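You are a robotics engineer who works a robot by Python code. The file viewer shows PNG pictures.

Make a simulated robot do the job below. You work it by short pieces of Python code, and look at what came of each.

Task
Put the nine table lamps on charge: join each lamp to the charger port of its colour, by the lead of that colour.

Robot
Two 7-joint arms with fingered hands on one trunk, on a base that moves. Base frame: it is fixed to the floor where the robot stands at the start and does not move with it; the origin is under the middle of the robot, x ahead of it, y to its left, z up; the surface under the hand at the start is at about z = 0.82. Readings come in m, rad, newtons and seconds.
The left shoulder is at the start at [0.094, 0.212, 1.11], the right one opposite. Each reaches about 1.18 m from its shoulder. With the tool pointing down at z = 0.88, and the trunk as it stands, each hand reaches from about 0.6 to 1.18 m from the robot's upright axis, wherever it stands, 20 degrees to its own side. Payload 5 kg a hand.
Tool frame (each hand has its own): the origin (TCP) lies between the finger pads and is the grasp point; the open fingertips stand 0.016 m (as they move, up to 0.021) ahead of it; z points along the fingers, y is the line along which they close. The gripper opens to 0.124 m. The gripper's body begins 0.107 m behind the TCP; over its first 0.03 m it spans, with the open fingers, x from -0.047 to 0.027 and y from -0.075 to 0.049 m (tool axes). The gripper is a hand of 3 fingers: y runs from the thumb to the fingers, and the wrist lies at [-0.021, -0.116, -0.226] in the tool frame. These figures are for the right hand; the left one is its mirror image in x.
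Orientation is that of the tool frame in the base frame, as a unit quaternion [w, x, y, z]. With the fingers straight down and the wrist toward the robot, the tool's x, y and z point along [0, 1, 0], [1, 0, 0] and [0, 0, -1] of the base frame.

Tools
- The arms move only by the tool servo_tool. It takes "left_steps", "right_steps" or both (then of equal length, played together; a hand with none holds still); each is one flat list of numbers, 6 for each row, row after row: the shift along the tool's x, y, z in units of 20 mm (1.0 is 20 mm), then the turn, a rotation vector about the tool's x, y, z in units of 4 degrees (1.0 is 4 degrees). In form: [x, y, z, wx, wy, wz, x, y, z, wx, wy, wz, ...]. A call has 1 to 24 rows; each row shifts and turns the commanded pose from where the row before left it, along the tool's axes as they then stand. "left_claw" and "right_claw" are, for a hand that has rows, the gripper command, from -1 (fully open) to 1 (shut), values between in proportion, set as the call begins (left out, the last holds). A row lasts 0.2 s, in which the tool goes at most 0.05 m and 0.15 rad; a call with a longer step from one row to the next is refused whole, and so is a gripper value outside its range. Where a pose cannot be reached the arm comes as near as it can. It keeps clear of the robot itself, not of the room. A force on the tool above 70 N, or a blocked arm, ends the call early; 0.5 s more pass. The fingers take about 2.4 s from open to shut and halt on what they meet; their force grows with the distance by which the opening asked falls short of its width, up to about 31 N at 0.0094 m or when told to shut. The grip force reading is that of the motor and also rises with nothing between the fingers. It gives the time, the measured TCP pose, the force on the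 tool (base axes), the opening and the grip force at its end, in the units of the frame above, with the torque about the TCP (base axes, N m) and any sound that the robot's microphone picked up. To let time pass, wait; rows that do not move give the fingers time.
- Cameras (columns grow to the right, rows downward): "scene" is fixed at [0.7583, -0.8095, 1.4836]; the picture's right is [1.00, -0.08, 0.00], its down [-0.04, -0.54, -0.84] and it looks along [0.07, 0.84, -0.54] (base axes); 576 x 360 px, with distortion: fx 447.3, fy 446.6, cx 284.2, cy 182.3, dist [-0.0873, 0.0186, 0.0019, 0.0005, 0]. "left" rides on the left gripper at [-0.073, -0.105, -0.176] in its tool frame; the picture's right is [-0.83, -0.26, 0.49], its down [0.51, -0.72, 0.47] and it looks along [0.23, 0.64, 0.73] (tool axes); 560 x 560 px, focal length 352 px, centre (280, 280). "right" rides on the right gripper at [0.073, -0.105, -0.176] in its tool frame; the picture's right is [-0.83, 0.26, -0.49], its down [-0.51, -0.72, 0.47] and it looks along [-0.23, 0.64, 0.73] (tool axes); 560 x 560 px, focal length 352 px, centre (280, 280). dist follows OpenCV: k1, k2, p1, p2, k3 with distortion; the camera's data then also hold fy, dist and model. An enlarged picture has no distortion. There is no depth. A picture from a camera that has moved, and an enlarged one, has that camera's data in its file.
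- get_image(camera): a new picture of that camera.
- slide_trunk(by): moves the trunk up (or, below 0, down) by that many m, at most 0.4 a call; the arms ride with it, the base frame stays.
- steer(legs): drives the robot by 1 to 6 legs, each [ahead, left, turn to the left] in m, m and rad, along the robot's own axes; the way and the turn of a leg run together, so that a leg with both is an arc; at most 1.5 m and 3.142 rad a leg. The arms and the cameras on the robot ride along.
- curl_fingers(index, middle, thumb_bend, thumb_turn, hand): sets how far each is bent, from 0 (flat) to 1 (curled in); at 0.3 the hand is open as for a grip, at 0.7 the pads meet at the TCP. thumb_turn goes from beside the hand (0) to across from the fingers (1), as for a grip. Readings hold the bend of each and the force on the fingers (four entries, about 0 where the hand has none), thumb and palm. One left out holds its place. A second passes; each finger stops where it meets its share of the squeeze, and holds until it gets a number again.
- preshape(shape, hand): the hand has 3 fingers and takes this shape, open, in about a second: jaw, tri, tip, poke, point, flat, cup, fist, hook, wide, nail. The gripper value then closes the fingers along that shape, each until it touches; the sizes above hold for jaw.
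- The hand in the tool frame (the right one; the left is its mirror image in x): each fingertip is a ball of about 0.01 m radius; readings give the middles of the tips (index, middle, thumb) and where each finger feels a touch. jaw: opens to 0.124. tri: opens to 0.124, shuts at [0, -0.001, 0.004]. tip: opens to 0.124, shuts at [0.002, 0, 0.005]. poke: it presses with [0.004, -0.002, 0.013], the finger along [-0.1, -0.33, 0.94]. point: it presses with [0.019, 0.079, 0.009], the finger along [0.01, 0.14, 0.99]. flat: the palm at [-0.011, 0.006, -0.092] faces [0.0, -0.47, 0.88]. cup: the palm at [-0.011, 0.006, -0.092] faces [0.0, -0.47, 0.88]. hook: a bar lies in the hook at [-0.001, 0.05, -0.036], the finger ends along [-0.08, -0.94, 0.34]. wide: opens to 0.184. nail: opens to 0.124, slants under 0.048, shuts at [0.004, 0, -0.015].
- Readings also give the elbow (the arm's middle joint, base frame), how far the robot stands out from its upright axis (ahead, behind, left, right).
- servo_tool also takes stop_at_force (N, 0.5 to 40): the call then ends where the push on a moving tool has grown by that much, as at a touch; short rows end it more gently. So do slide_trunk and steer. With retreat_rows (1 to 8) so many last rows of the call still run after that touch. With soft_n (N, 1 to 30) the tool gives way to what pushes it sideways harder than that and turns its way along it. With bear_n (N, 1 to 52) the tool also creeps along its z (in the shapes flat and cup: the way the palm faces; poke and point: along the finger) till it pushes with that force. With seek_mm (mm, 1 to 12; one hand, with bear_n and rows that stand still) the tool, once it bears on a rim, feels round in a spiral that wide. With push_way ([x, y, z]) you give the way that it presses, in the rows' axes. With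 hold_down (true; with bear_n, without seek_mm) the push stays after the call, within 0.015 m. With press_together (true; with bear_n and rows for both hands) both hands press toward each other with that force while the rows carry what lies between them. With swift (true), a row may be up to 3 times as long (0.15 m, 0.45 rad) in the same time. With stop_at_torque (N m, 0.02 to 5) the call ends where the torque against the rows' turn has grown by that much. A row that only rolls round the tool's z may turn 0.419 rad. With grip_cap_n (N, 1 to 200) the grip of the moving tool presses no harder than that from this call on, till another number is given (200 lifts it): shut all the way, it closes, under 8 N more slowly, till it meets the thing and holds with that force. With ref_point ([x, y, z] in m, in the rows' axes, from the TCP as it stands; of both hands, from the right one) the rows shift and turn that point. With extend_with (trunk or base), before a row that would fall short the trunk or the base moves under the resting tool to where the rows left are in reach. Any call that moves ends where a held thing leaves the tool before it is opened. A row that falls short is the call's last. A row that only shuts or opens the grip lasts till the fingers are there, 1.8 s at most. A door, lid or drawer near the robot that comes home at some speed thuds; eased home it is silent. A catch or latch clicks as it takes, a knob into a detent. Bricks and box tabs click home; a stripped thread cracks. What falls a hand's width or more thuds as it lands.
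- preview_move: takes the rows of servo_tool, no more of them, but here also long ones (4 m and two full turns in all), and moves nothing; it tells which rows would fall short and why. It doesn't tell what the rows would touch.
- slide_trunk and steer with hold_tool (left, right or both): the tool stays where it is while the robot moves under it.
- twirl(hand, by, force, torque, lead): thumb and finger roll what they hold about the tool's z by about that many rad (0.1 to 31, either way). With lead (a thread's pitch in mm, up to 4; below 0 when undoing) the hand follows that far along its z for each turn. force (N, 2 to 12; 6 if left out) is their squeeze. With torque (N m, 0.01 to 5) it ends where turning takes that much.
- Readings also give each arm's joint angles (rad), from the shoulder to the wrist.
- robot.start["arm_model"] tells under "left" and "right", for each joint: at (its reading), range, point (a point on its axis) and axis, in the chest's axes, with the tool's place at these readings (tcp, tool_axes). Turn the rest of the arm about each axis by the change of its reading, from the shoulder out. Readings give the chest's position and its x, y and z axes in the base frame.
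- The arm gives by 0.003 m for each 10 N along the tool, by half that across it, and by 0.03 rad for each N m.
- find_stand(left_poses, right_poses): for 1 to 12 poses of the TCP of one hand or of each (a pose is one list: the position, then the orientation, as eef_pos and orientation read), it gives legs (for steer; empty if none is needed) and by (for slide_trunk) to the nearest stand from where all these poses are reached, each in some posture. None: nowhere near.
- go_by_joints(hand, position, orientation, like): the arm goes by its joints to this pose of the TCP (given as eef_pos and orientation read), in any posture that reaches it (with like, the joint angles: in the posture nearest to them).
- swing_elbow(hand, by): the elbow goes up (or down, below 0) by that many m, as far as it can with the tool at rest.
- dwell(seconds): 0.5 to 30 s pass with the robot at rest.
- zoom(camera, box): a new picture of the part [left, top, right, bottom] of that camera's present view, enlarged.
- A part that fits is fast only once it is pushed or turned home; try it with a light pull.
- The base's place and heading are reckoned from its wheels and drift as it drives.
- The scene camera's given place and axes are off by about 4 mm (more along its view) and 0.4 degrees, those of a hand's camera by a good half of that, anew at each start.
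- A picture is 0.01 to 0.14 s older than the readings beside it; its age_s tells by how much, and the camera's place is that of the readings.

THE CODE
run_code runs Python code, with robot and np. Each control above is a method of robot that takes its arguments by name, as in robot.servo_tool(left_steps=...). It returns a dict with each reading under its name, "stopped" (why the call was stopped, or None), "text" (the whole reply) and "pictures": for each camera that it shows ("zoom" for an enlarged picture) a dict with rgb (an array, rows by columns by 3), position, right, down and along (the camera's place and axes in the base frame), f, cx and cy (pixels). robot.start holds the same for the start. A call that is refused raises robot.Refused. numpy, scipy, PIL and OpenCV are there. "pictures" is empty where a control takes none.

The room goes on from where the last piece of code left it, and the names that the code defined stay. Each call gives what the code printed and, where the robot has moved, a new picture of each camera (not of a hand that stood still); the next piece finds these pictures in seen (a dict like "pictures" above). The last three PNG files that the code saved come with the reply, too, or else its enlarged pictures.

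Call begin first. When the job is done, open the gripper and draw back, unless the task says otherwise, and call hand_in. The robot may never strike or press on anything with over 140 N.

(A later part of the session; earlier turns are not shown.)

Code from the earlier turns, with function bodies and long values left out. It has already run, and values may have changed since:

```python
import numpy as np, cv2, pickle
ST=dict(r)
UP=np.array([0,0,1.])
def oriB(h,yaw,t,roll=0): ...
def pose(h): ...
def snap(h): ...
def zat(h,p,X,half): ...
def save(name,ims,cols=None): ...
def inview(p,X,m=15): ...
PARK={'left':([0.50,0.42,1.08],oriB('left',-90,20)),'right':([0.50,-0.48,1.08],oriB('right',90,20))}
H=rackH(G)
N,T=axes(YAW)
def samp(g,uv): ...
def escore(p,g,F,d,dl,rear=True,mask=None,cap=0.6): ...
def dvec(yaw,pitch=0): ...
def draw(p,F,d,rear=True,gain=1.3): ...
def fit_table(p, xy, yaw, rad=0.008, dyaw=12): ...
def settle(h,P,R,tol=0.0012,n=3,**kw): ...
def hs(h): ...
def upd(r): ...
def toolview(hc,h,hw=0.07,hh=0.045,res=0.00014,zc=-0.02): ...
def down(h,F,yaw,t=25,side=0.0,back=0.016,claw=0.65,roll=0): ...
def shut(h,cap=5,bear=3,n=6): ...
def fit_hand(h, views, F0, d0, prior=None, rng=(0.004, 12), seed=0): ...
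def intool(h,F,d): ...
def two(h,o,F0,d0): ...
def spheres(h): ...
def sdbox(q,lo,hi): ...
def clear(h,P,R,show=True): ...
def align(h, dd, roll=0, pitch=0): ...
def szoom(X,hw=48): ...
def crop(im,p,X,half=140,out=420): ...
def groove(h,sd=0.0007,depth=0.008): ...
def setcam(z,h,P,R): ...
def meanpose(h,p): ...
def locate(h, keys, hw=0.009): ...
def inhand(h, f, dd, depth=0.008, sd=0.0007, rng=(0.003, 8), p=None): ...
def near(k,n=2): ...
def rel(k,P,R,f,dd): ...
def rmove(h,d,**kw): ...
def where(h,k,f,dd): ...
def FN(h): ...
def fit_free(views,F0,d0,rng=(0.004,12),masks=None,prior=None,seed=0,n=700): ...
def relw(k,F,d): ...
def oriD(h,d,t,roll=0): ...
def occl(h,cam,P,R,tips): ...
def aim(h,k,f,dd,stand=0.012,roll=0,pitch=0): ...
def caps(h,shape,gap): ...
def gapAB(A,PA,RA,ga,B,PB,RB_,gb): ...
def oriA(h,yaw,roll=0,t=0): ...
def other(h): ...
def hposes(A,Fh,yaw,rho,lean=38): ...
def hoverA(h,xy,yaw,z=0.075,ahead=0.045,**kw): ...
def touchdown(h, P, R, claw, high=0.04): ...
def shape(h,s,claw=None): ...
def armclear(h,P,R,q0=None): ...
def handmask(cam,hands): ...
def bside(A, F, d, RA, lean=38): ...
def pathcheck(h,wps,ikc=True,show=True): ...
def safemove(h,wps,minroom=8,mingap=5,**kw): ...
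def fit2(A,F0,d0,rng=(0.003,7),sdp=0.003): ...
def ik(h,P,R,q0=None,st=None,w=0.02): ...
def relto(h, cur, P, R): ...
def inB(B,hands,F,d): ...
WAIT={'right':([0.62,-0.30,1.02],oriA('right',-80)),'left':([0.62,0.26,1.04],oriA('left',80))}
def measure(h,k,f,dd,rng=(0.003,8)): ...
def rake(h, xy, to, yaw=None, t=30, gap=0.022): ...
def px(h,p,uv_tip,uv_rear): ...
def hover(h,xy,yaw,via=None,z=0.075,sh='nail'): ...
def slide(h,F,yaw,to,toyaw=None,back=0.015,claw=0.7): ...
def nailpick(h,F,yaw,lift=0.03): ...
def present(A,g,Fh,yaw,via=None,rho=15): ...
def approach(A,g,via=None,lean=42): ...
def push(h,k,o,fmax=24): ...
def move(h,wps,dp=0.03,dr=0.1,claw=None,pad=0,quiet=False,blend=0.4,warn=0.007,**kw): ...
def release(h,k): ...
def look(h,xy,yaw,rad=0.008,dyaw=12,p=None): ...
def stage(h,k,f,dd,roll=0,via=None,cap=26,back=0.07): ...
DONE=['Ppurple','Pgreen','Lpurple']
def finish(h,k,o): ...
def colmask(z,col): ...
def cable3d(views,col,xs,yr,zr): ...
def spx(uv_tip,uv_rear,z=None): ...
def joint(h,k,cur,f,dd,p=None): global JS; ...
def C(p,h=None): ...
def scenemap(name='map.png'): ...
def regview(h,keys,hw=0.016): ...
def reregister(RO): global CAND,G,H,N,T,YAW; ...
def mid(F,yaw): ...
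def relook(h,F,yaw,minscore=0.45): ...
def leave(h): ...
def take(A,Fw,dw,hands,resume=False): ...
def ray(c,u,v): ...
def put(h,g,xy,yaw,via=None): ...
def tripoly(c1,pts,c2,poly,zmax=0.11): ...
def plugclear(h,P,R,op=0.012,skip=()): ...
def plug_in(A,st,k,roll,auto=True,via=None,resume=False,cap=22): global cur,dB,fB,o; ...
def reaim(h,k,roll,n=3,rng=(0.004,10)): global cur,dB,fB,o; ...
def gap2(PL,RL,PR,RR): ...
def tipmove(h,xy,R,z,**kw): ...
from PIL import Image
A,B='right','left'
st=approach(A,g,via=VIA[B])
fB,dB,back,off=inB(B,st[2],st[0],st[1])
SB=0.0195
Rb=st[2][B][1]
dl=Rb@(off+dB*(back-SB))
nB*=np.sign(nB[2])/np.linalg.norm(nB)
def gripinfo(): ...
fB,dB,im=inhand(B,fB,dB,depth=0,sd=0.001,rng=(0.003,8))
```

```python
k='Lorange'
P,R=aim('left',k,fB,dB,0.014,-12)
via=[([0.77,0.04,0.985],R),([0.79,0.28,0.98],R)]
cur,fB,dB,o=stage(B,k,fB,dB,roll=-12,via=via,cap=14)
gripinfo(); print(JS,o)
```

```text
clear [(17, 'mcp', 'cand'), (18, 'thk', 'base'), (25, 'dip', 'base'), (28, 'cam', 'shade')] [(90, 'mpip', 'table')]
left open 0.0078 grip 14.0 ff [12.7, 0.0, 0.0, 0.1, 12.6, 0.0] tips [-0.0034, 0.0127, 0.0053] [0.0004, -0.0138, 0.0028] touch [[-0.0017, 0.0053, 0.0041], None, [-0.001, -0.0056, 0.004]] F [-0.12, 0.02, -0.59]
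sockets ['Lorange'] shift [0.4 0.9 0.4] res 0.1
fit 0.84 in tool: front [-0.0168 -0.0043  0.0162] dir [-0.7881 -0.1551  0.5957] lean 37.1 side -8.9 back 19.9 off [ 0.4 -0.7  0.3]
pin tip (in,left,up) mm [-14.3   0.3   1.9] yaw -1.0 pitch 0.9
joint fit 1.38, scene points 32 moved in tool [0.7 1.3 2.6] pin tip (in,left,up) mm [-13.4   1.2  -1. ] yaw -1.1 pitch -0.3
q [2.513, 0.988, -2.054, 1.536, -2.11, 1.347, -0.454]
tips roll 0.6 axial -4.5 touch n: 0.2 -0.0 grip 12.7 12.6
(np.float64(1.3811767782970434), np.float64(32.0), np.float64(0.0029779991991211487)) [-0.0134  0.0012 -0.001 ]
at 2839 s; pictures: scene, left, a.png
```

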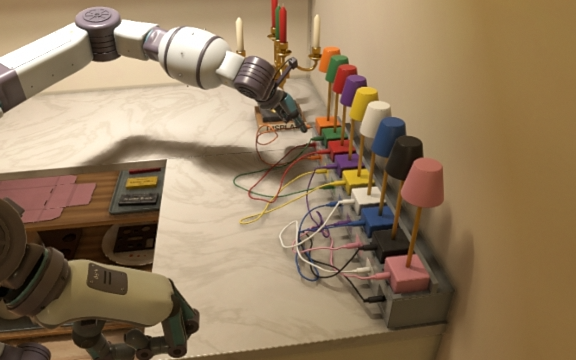

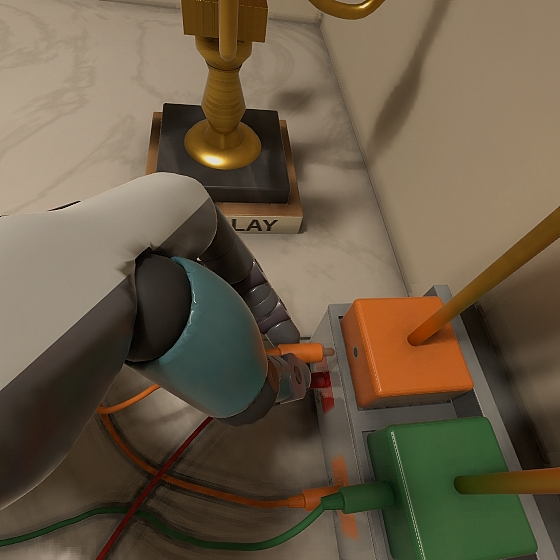

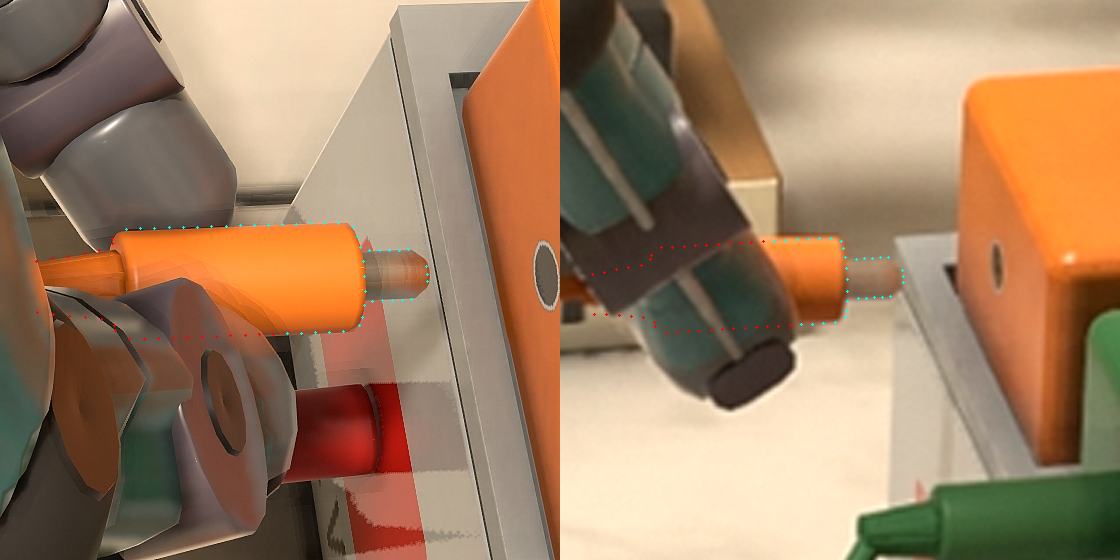

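```python
finish(B,k,o)
```

```text
!! heard snap
['0.6:0.4(-0.1,-0.3)', '2.9:2.0(-0.1,0.6)', '4.5:3.7(-0.3,0.2)', '7.0:5.0(-0.2,0.0)', '7.3:7.4(-0.3,-0.4)', '8.4:9.6(-0.5,-0.2)', '12.7:7.1(-0.7,-0.2)', '13.2:10.4(-1.7,-1.3)', '13.1:14.7(-1.3,-1.6)'] ['snap']
left open 0.0079 grip 13.8 ff [11.7, 0.1, 0.0, 0.0, 13.4, 0.0] tips [-0.0033, 0.0135, 0.0038] [0.0011, -0.0135, 0.0025] touch [[-0.0021, 0.0059, 0.0051], None, [0.0004, -0.0053, 0.0032]] F [-14.54, -2.24, -1.6]
snap True
after easing [-1.6 -1.3 -0.4]
at 2859 s; pictures: scene, left, a.png
```

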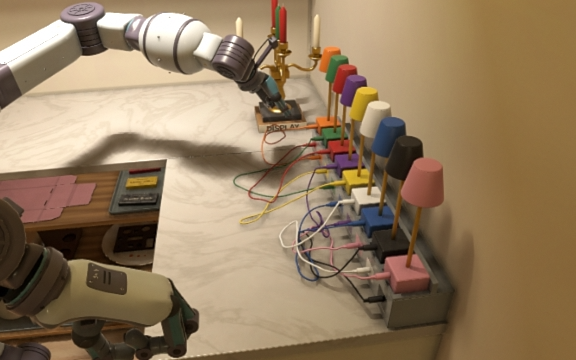

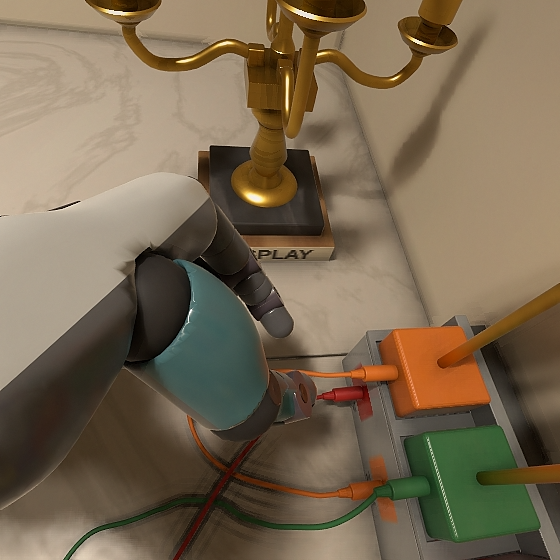

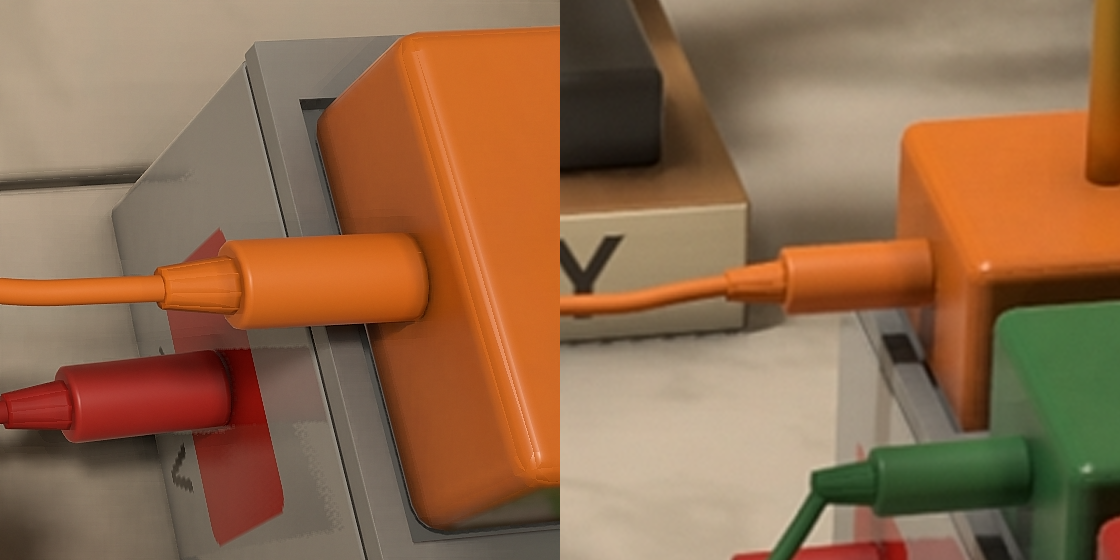

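```python
h='left'
PC=['red','orange','yellow','green','blue','purple','pink','white','black']; LC=['orange','green','red','purple','yellow','white','blue','black','pink']
P0,R0=pose(h); print(P0,P0-H['Lorange'])
p=snap(h); print('cam',p['position'],[(p['position']-H['Lorange'])@a for a in (N,T,UP)])
offs=P0-H['Lorange']
INS={}
def inspect_col(i,p):
    for k in ('P'+PC[i],'L'+LC[i]):
        if inview(p,H[k],25):
            z=zat(h,p,H[k]-N*0.010,40); im=np.clip(z['rgb']*1.35,0,255).astype(np.uint8).copy()
            cv2.putText(im,k,(5,25),0,0.9,(255,255,255),2); INS[k]=(z,im)
inspect_col(0,p)
for i in (1,2):
    Pi=H['L'+LC[i]]+offs+UP*0.01
    safemove(h,[(Pi,R0)],quiet=True,pad=2,dp=0.02); p=snap(h); inspect_col(i,p)
save('a.png',[INS['P'+c][1] for c in PC[:3]]+[INS['L'+c][1] for c in LC[:3]],cols=3)
```

```text
[0.8593 0.3488 0.97  ] [-0.0961 -0.0052  0.0564]
cam [0.828  0.2776 1.1721] [np.float64(-0.13190593578692733), np.float64(-0.0684664616255768), np.float64(0.2584909003290241)]
at 2862 s; pictures: scene, left, a.png
```

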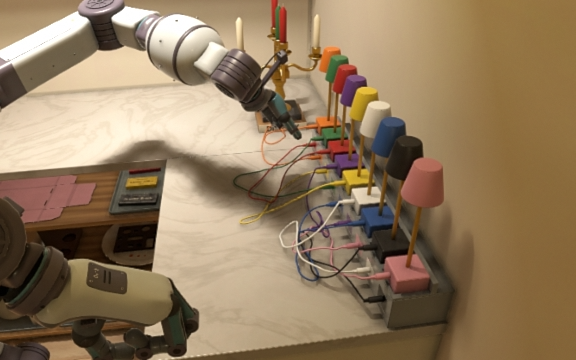

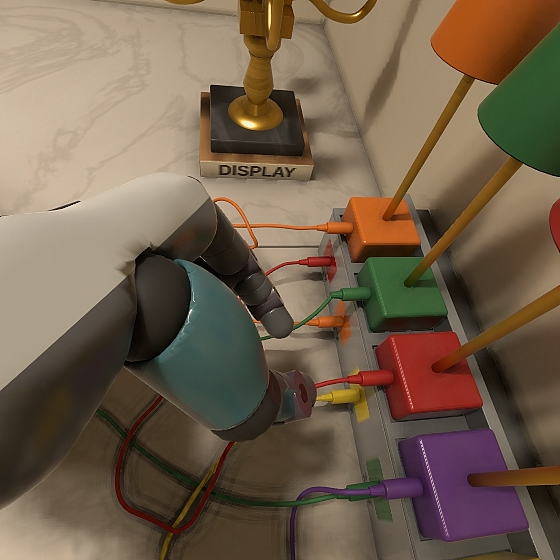

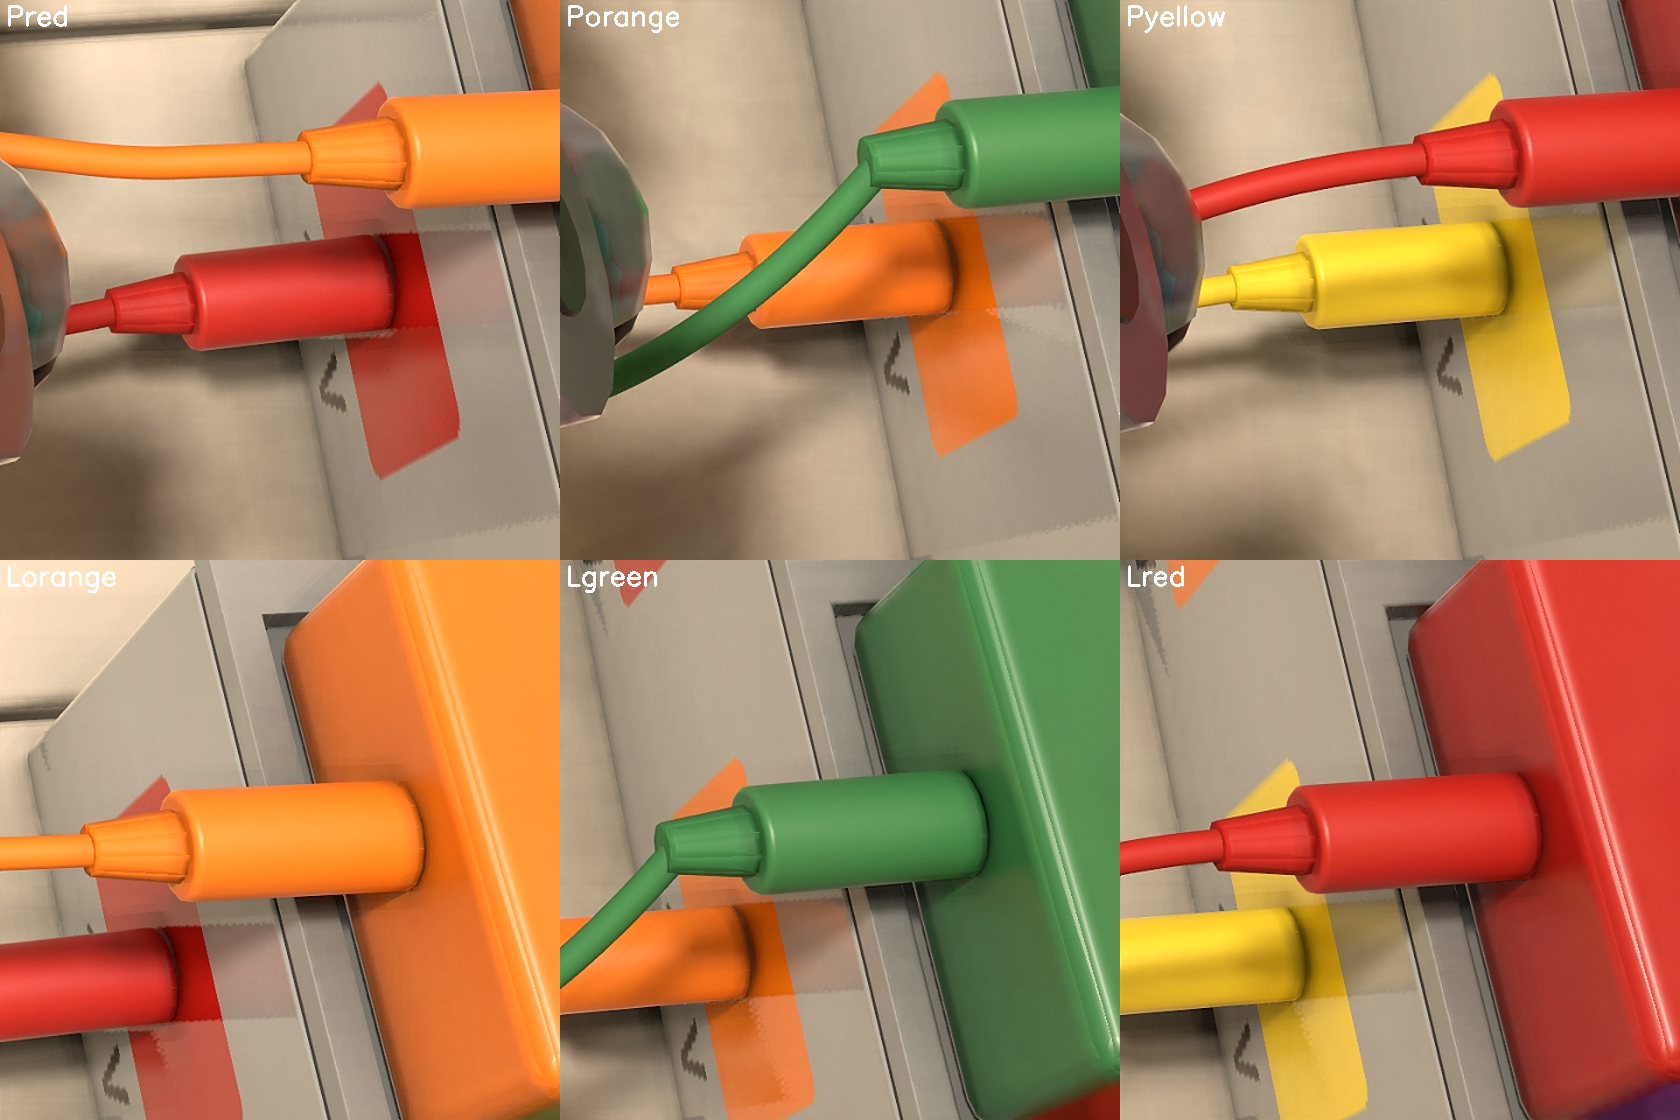

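```python
for i in range(3,9):
    Pi=H['L'+LC[i]]+offs+UP*0.028
    try:
        safemove(h,[(Pi,R0)],quiet=True,pad=2,dp=0.02)
    except Exception as e:
        print(i,e); break
    p=snap(h); inspect_col(i,p)
for nm,a,b in (('a.png',3,6),('b.png',6,9)):
    ks=['P'+c for c in PC[a:b]]+['L'+c for c in LC[a:b]]
    if all(k in INS for k in ks): save(nm,[INS[k][1] for k in ks],cols=3)
```

```text
at 2871 s; pictures: scene, left, a.png, b.png
```

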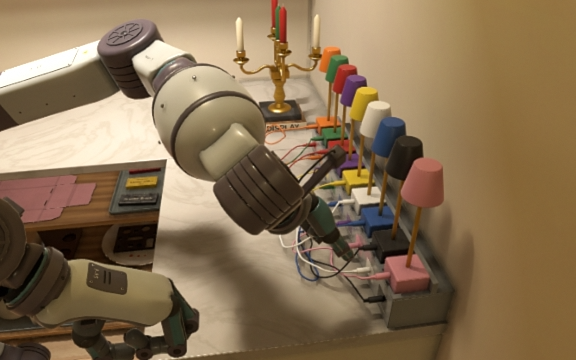

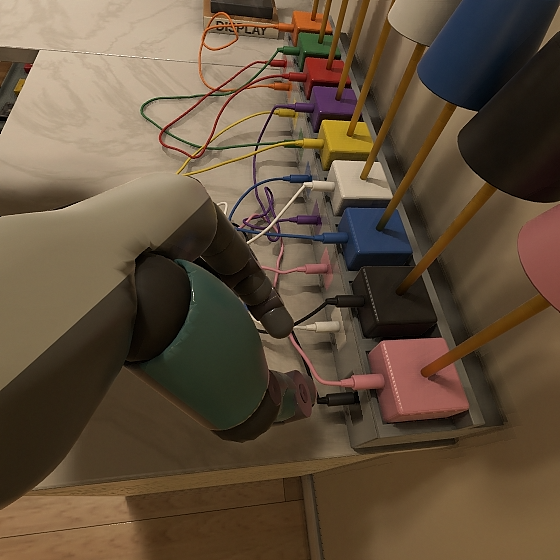

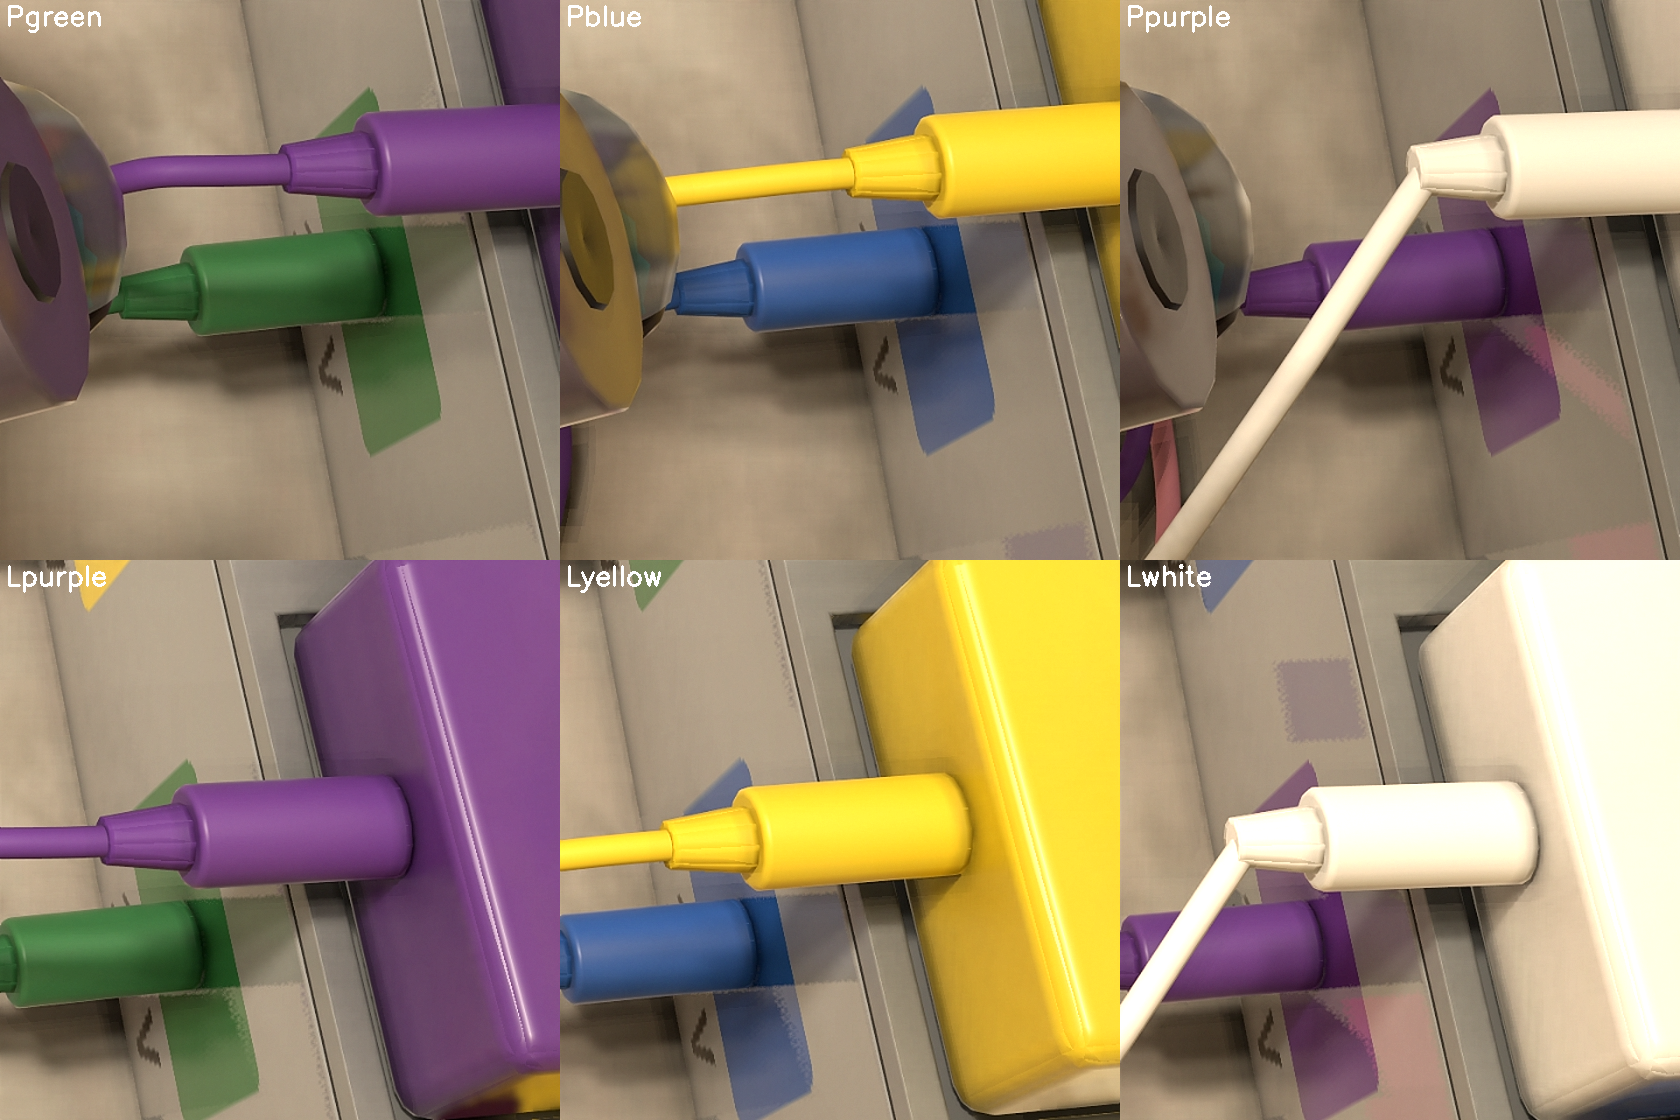

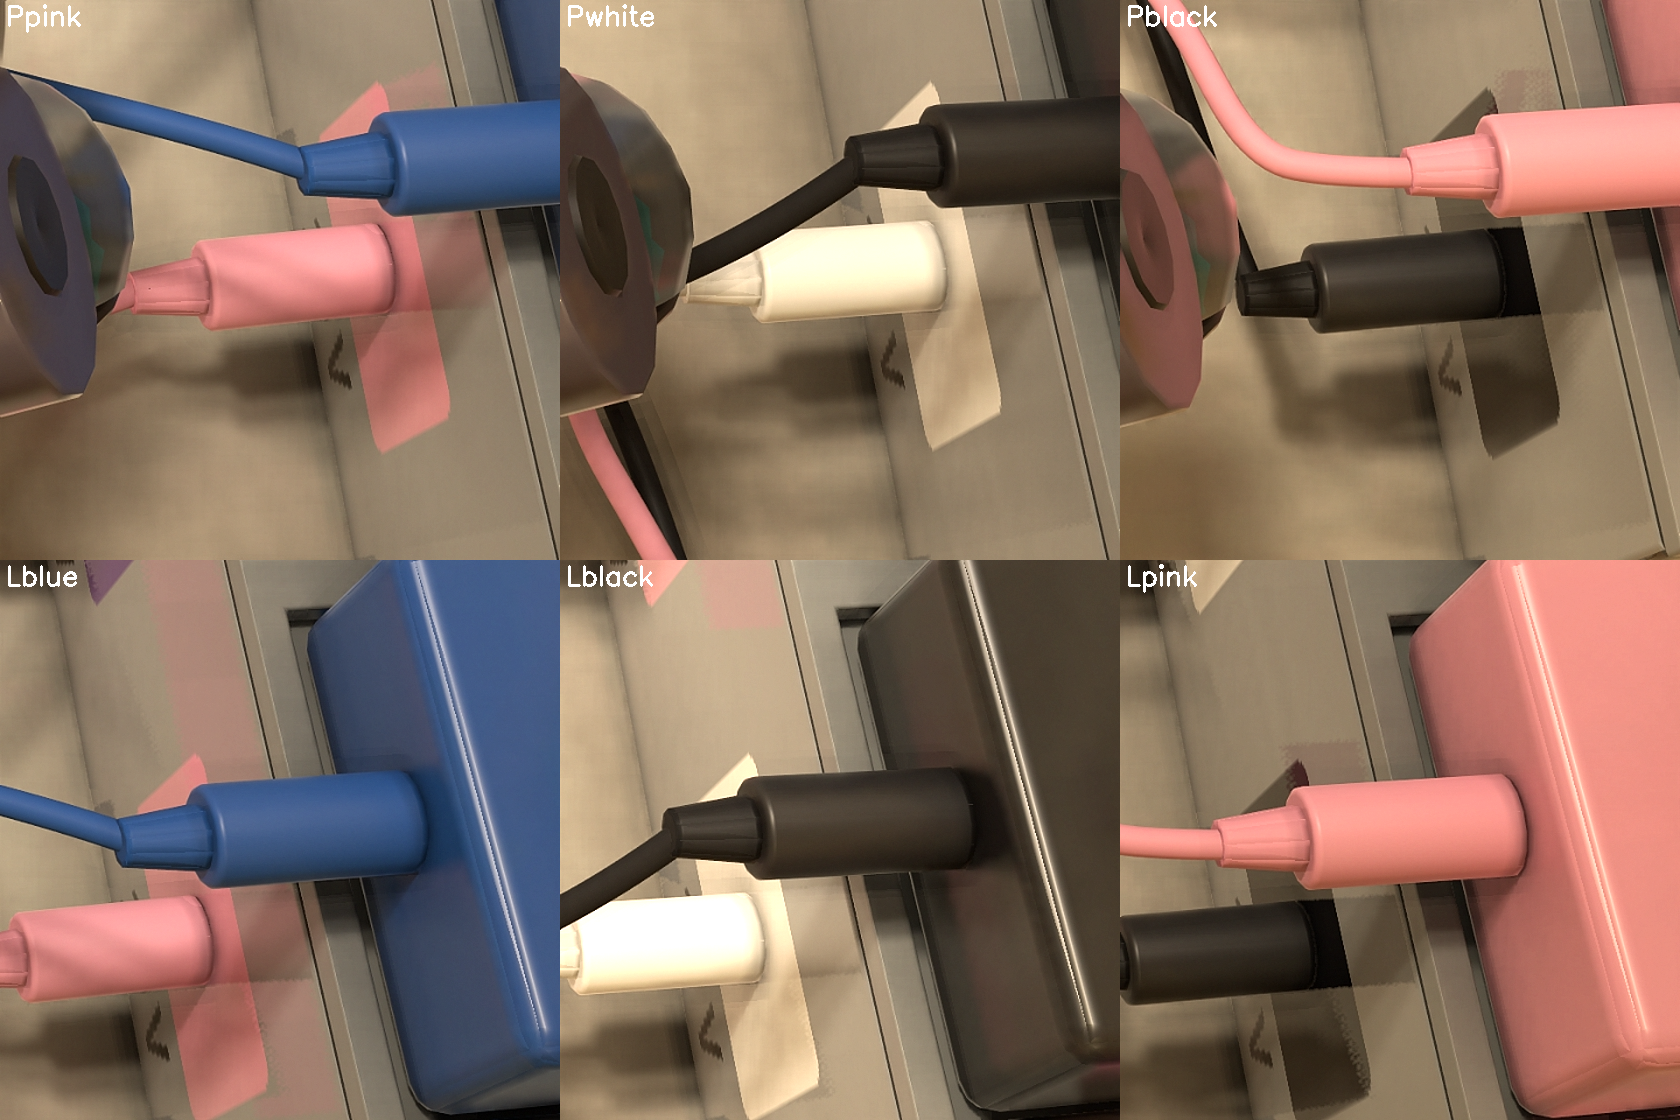

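```python
P=pose(h)[0]
safemove(h,[([0.78,P[1]+0.05,1.04],R0),([0.70,0.05,1.06],oriB('left',-40,25)),PARK['left']],quiet=True)
safemove('right',[PARK['right']],quiet=True)
upd(robot.servo_tool(left_steps=[0]*6*4,right_steps=[0]*6*4,left_claw=-1.0,right_claw=-1.0))
robot.dwell(seconds=5)
r=robot.get_image(camera='scene'); a=r['pictures']['scene']['rgb']; b=robot.start['pictures']['scene']['rgb']
big=lambda x:cv2.resize(x,(1152,720),interpolation=cv2.INTER_CUBIC)
Image.fromarray(np.vstack([big(b),big(a)])).save('a.png')
z1=robot.zoom(camera='scene',box=[215,95,385,205])['pictures']['zoom']['rgb']; z2=robot.zoom(camera='scene',box=[265,185,465,325])['pictures']['zoom']['rgb']
Image.fromarray(z1).resize((1020,660)).save('b.png'); Image.fromarray(z2).resize((1000,700)).save('c.png')
print(ST['left_opening'],ST['right_opening'],pose('left')[0],pose('right')[0],len(DONE))
```

```text
0.1169 0.1105 [0.5618 0.2713 1.0605] [ 0.4998 -0.4771  1.0792] 18
at 2892 s; pictures: scene, right, left, a.png, b.png, c.png
```

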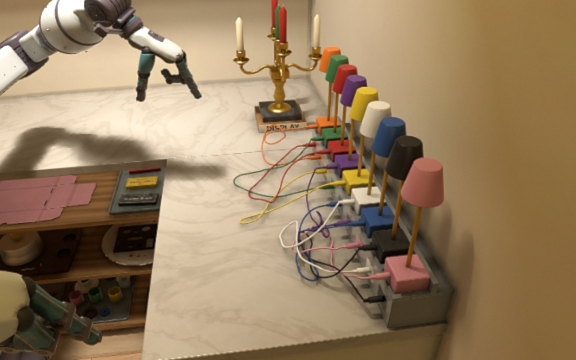

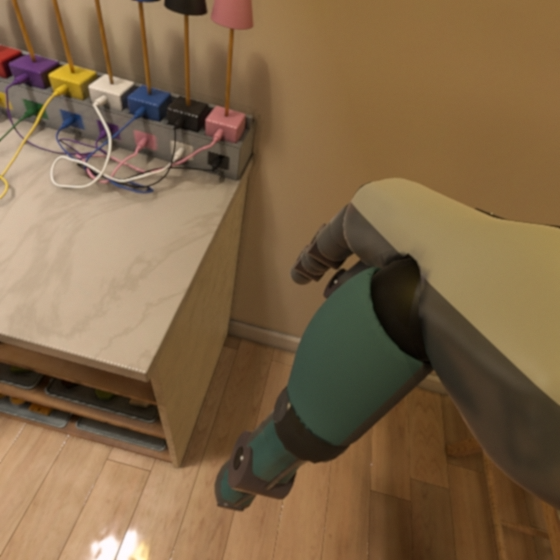

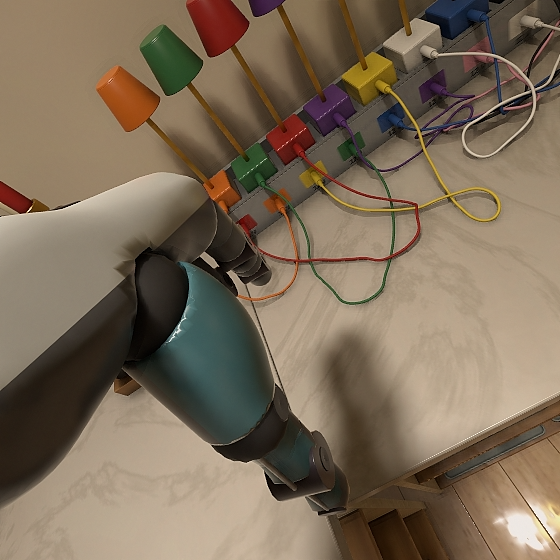

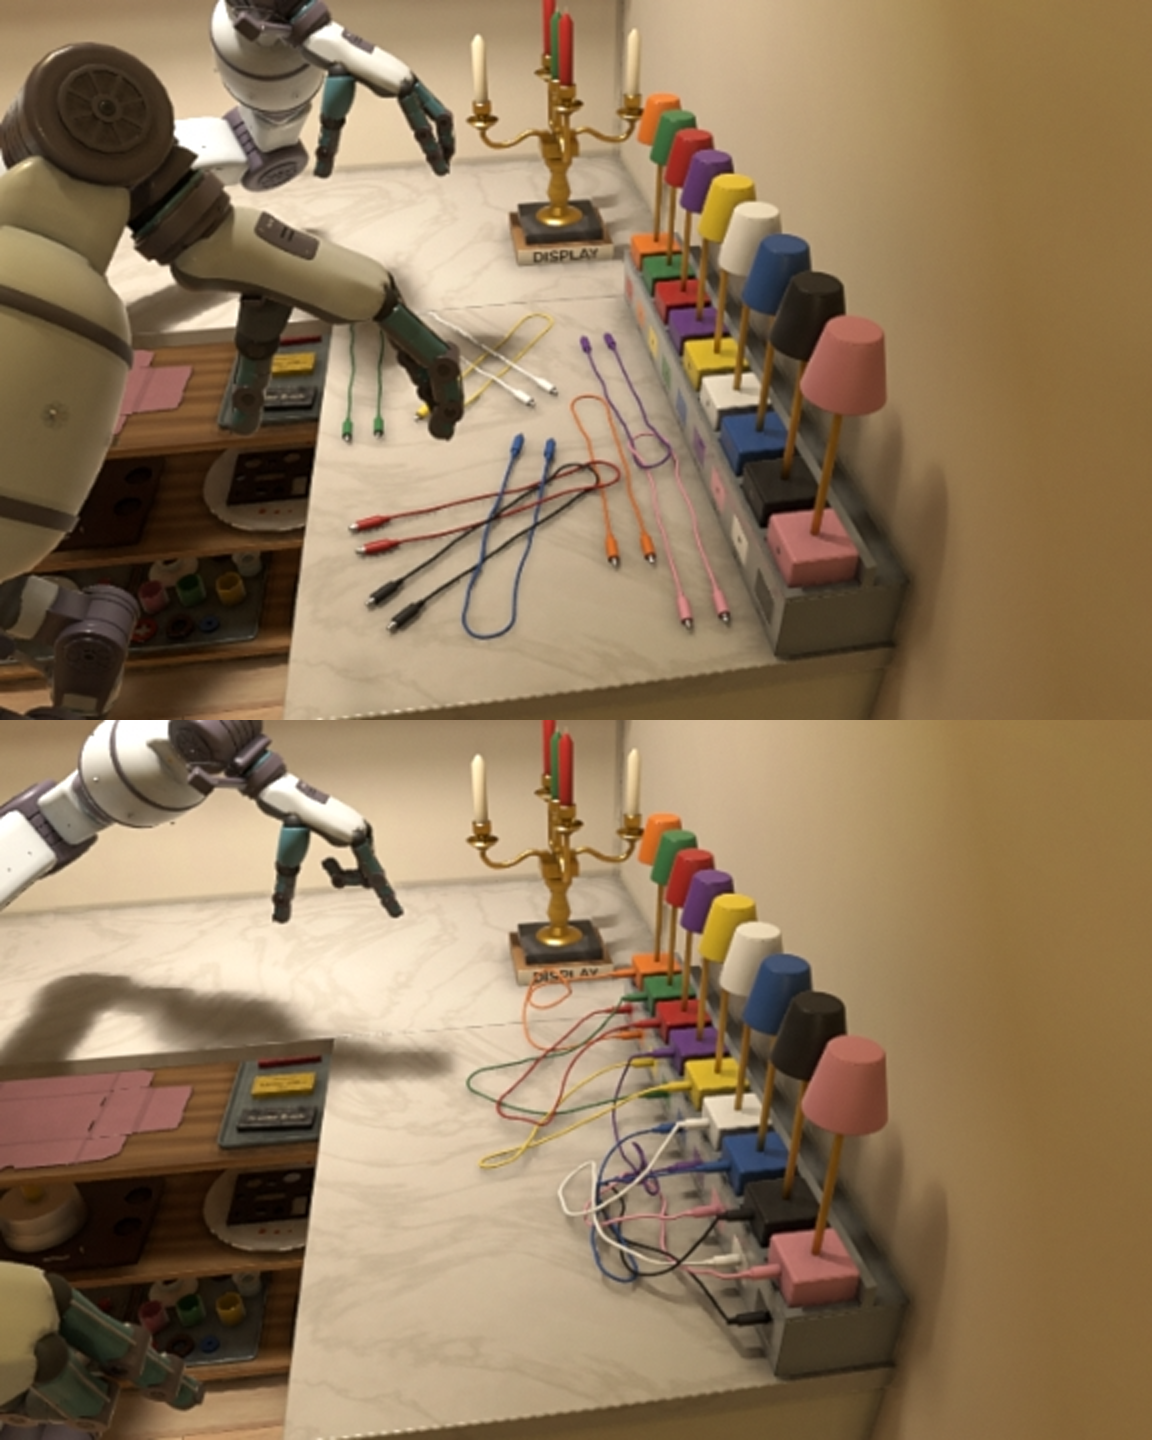

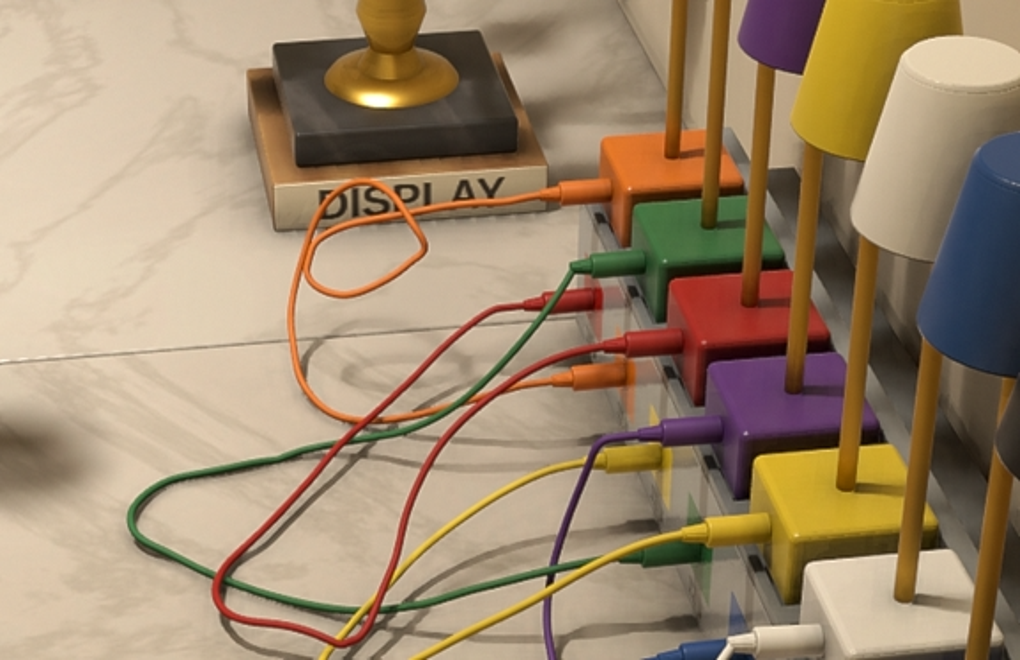

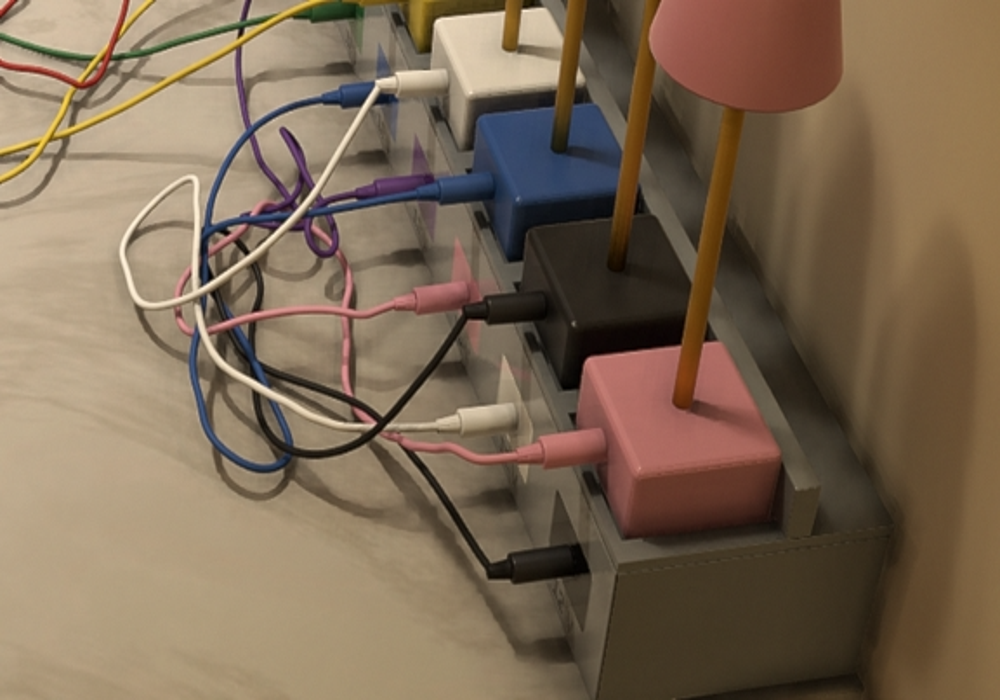

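Request:
hand_in()

```text
Handed in.
```

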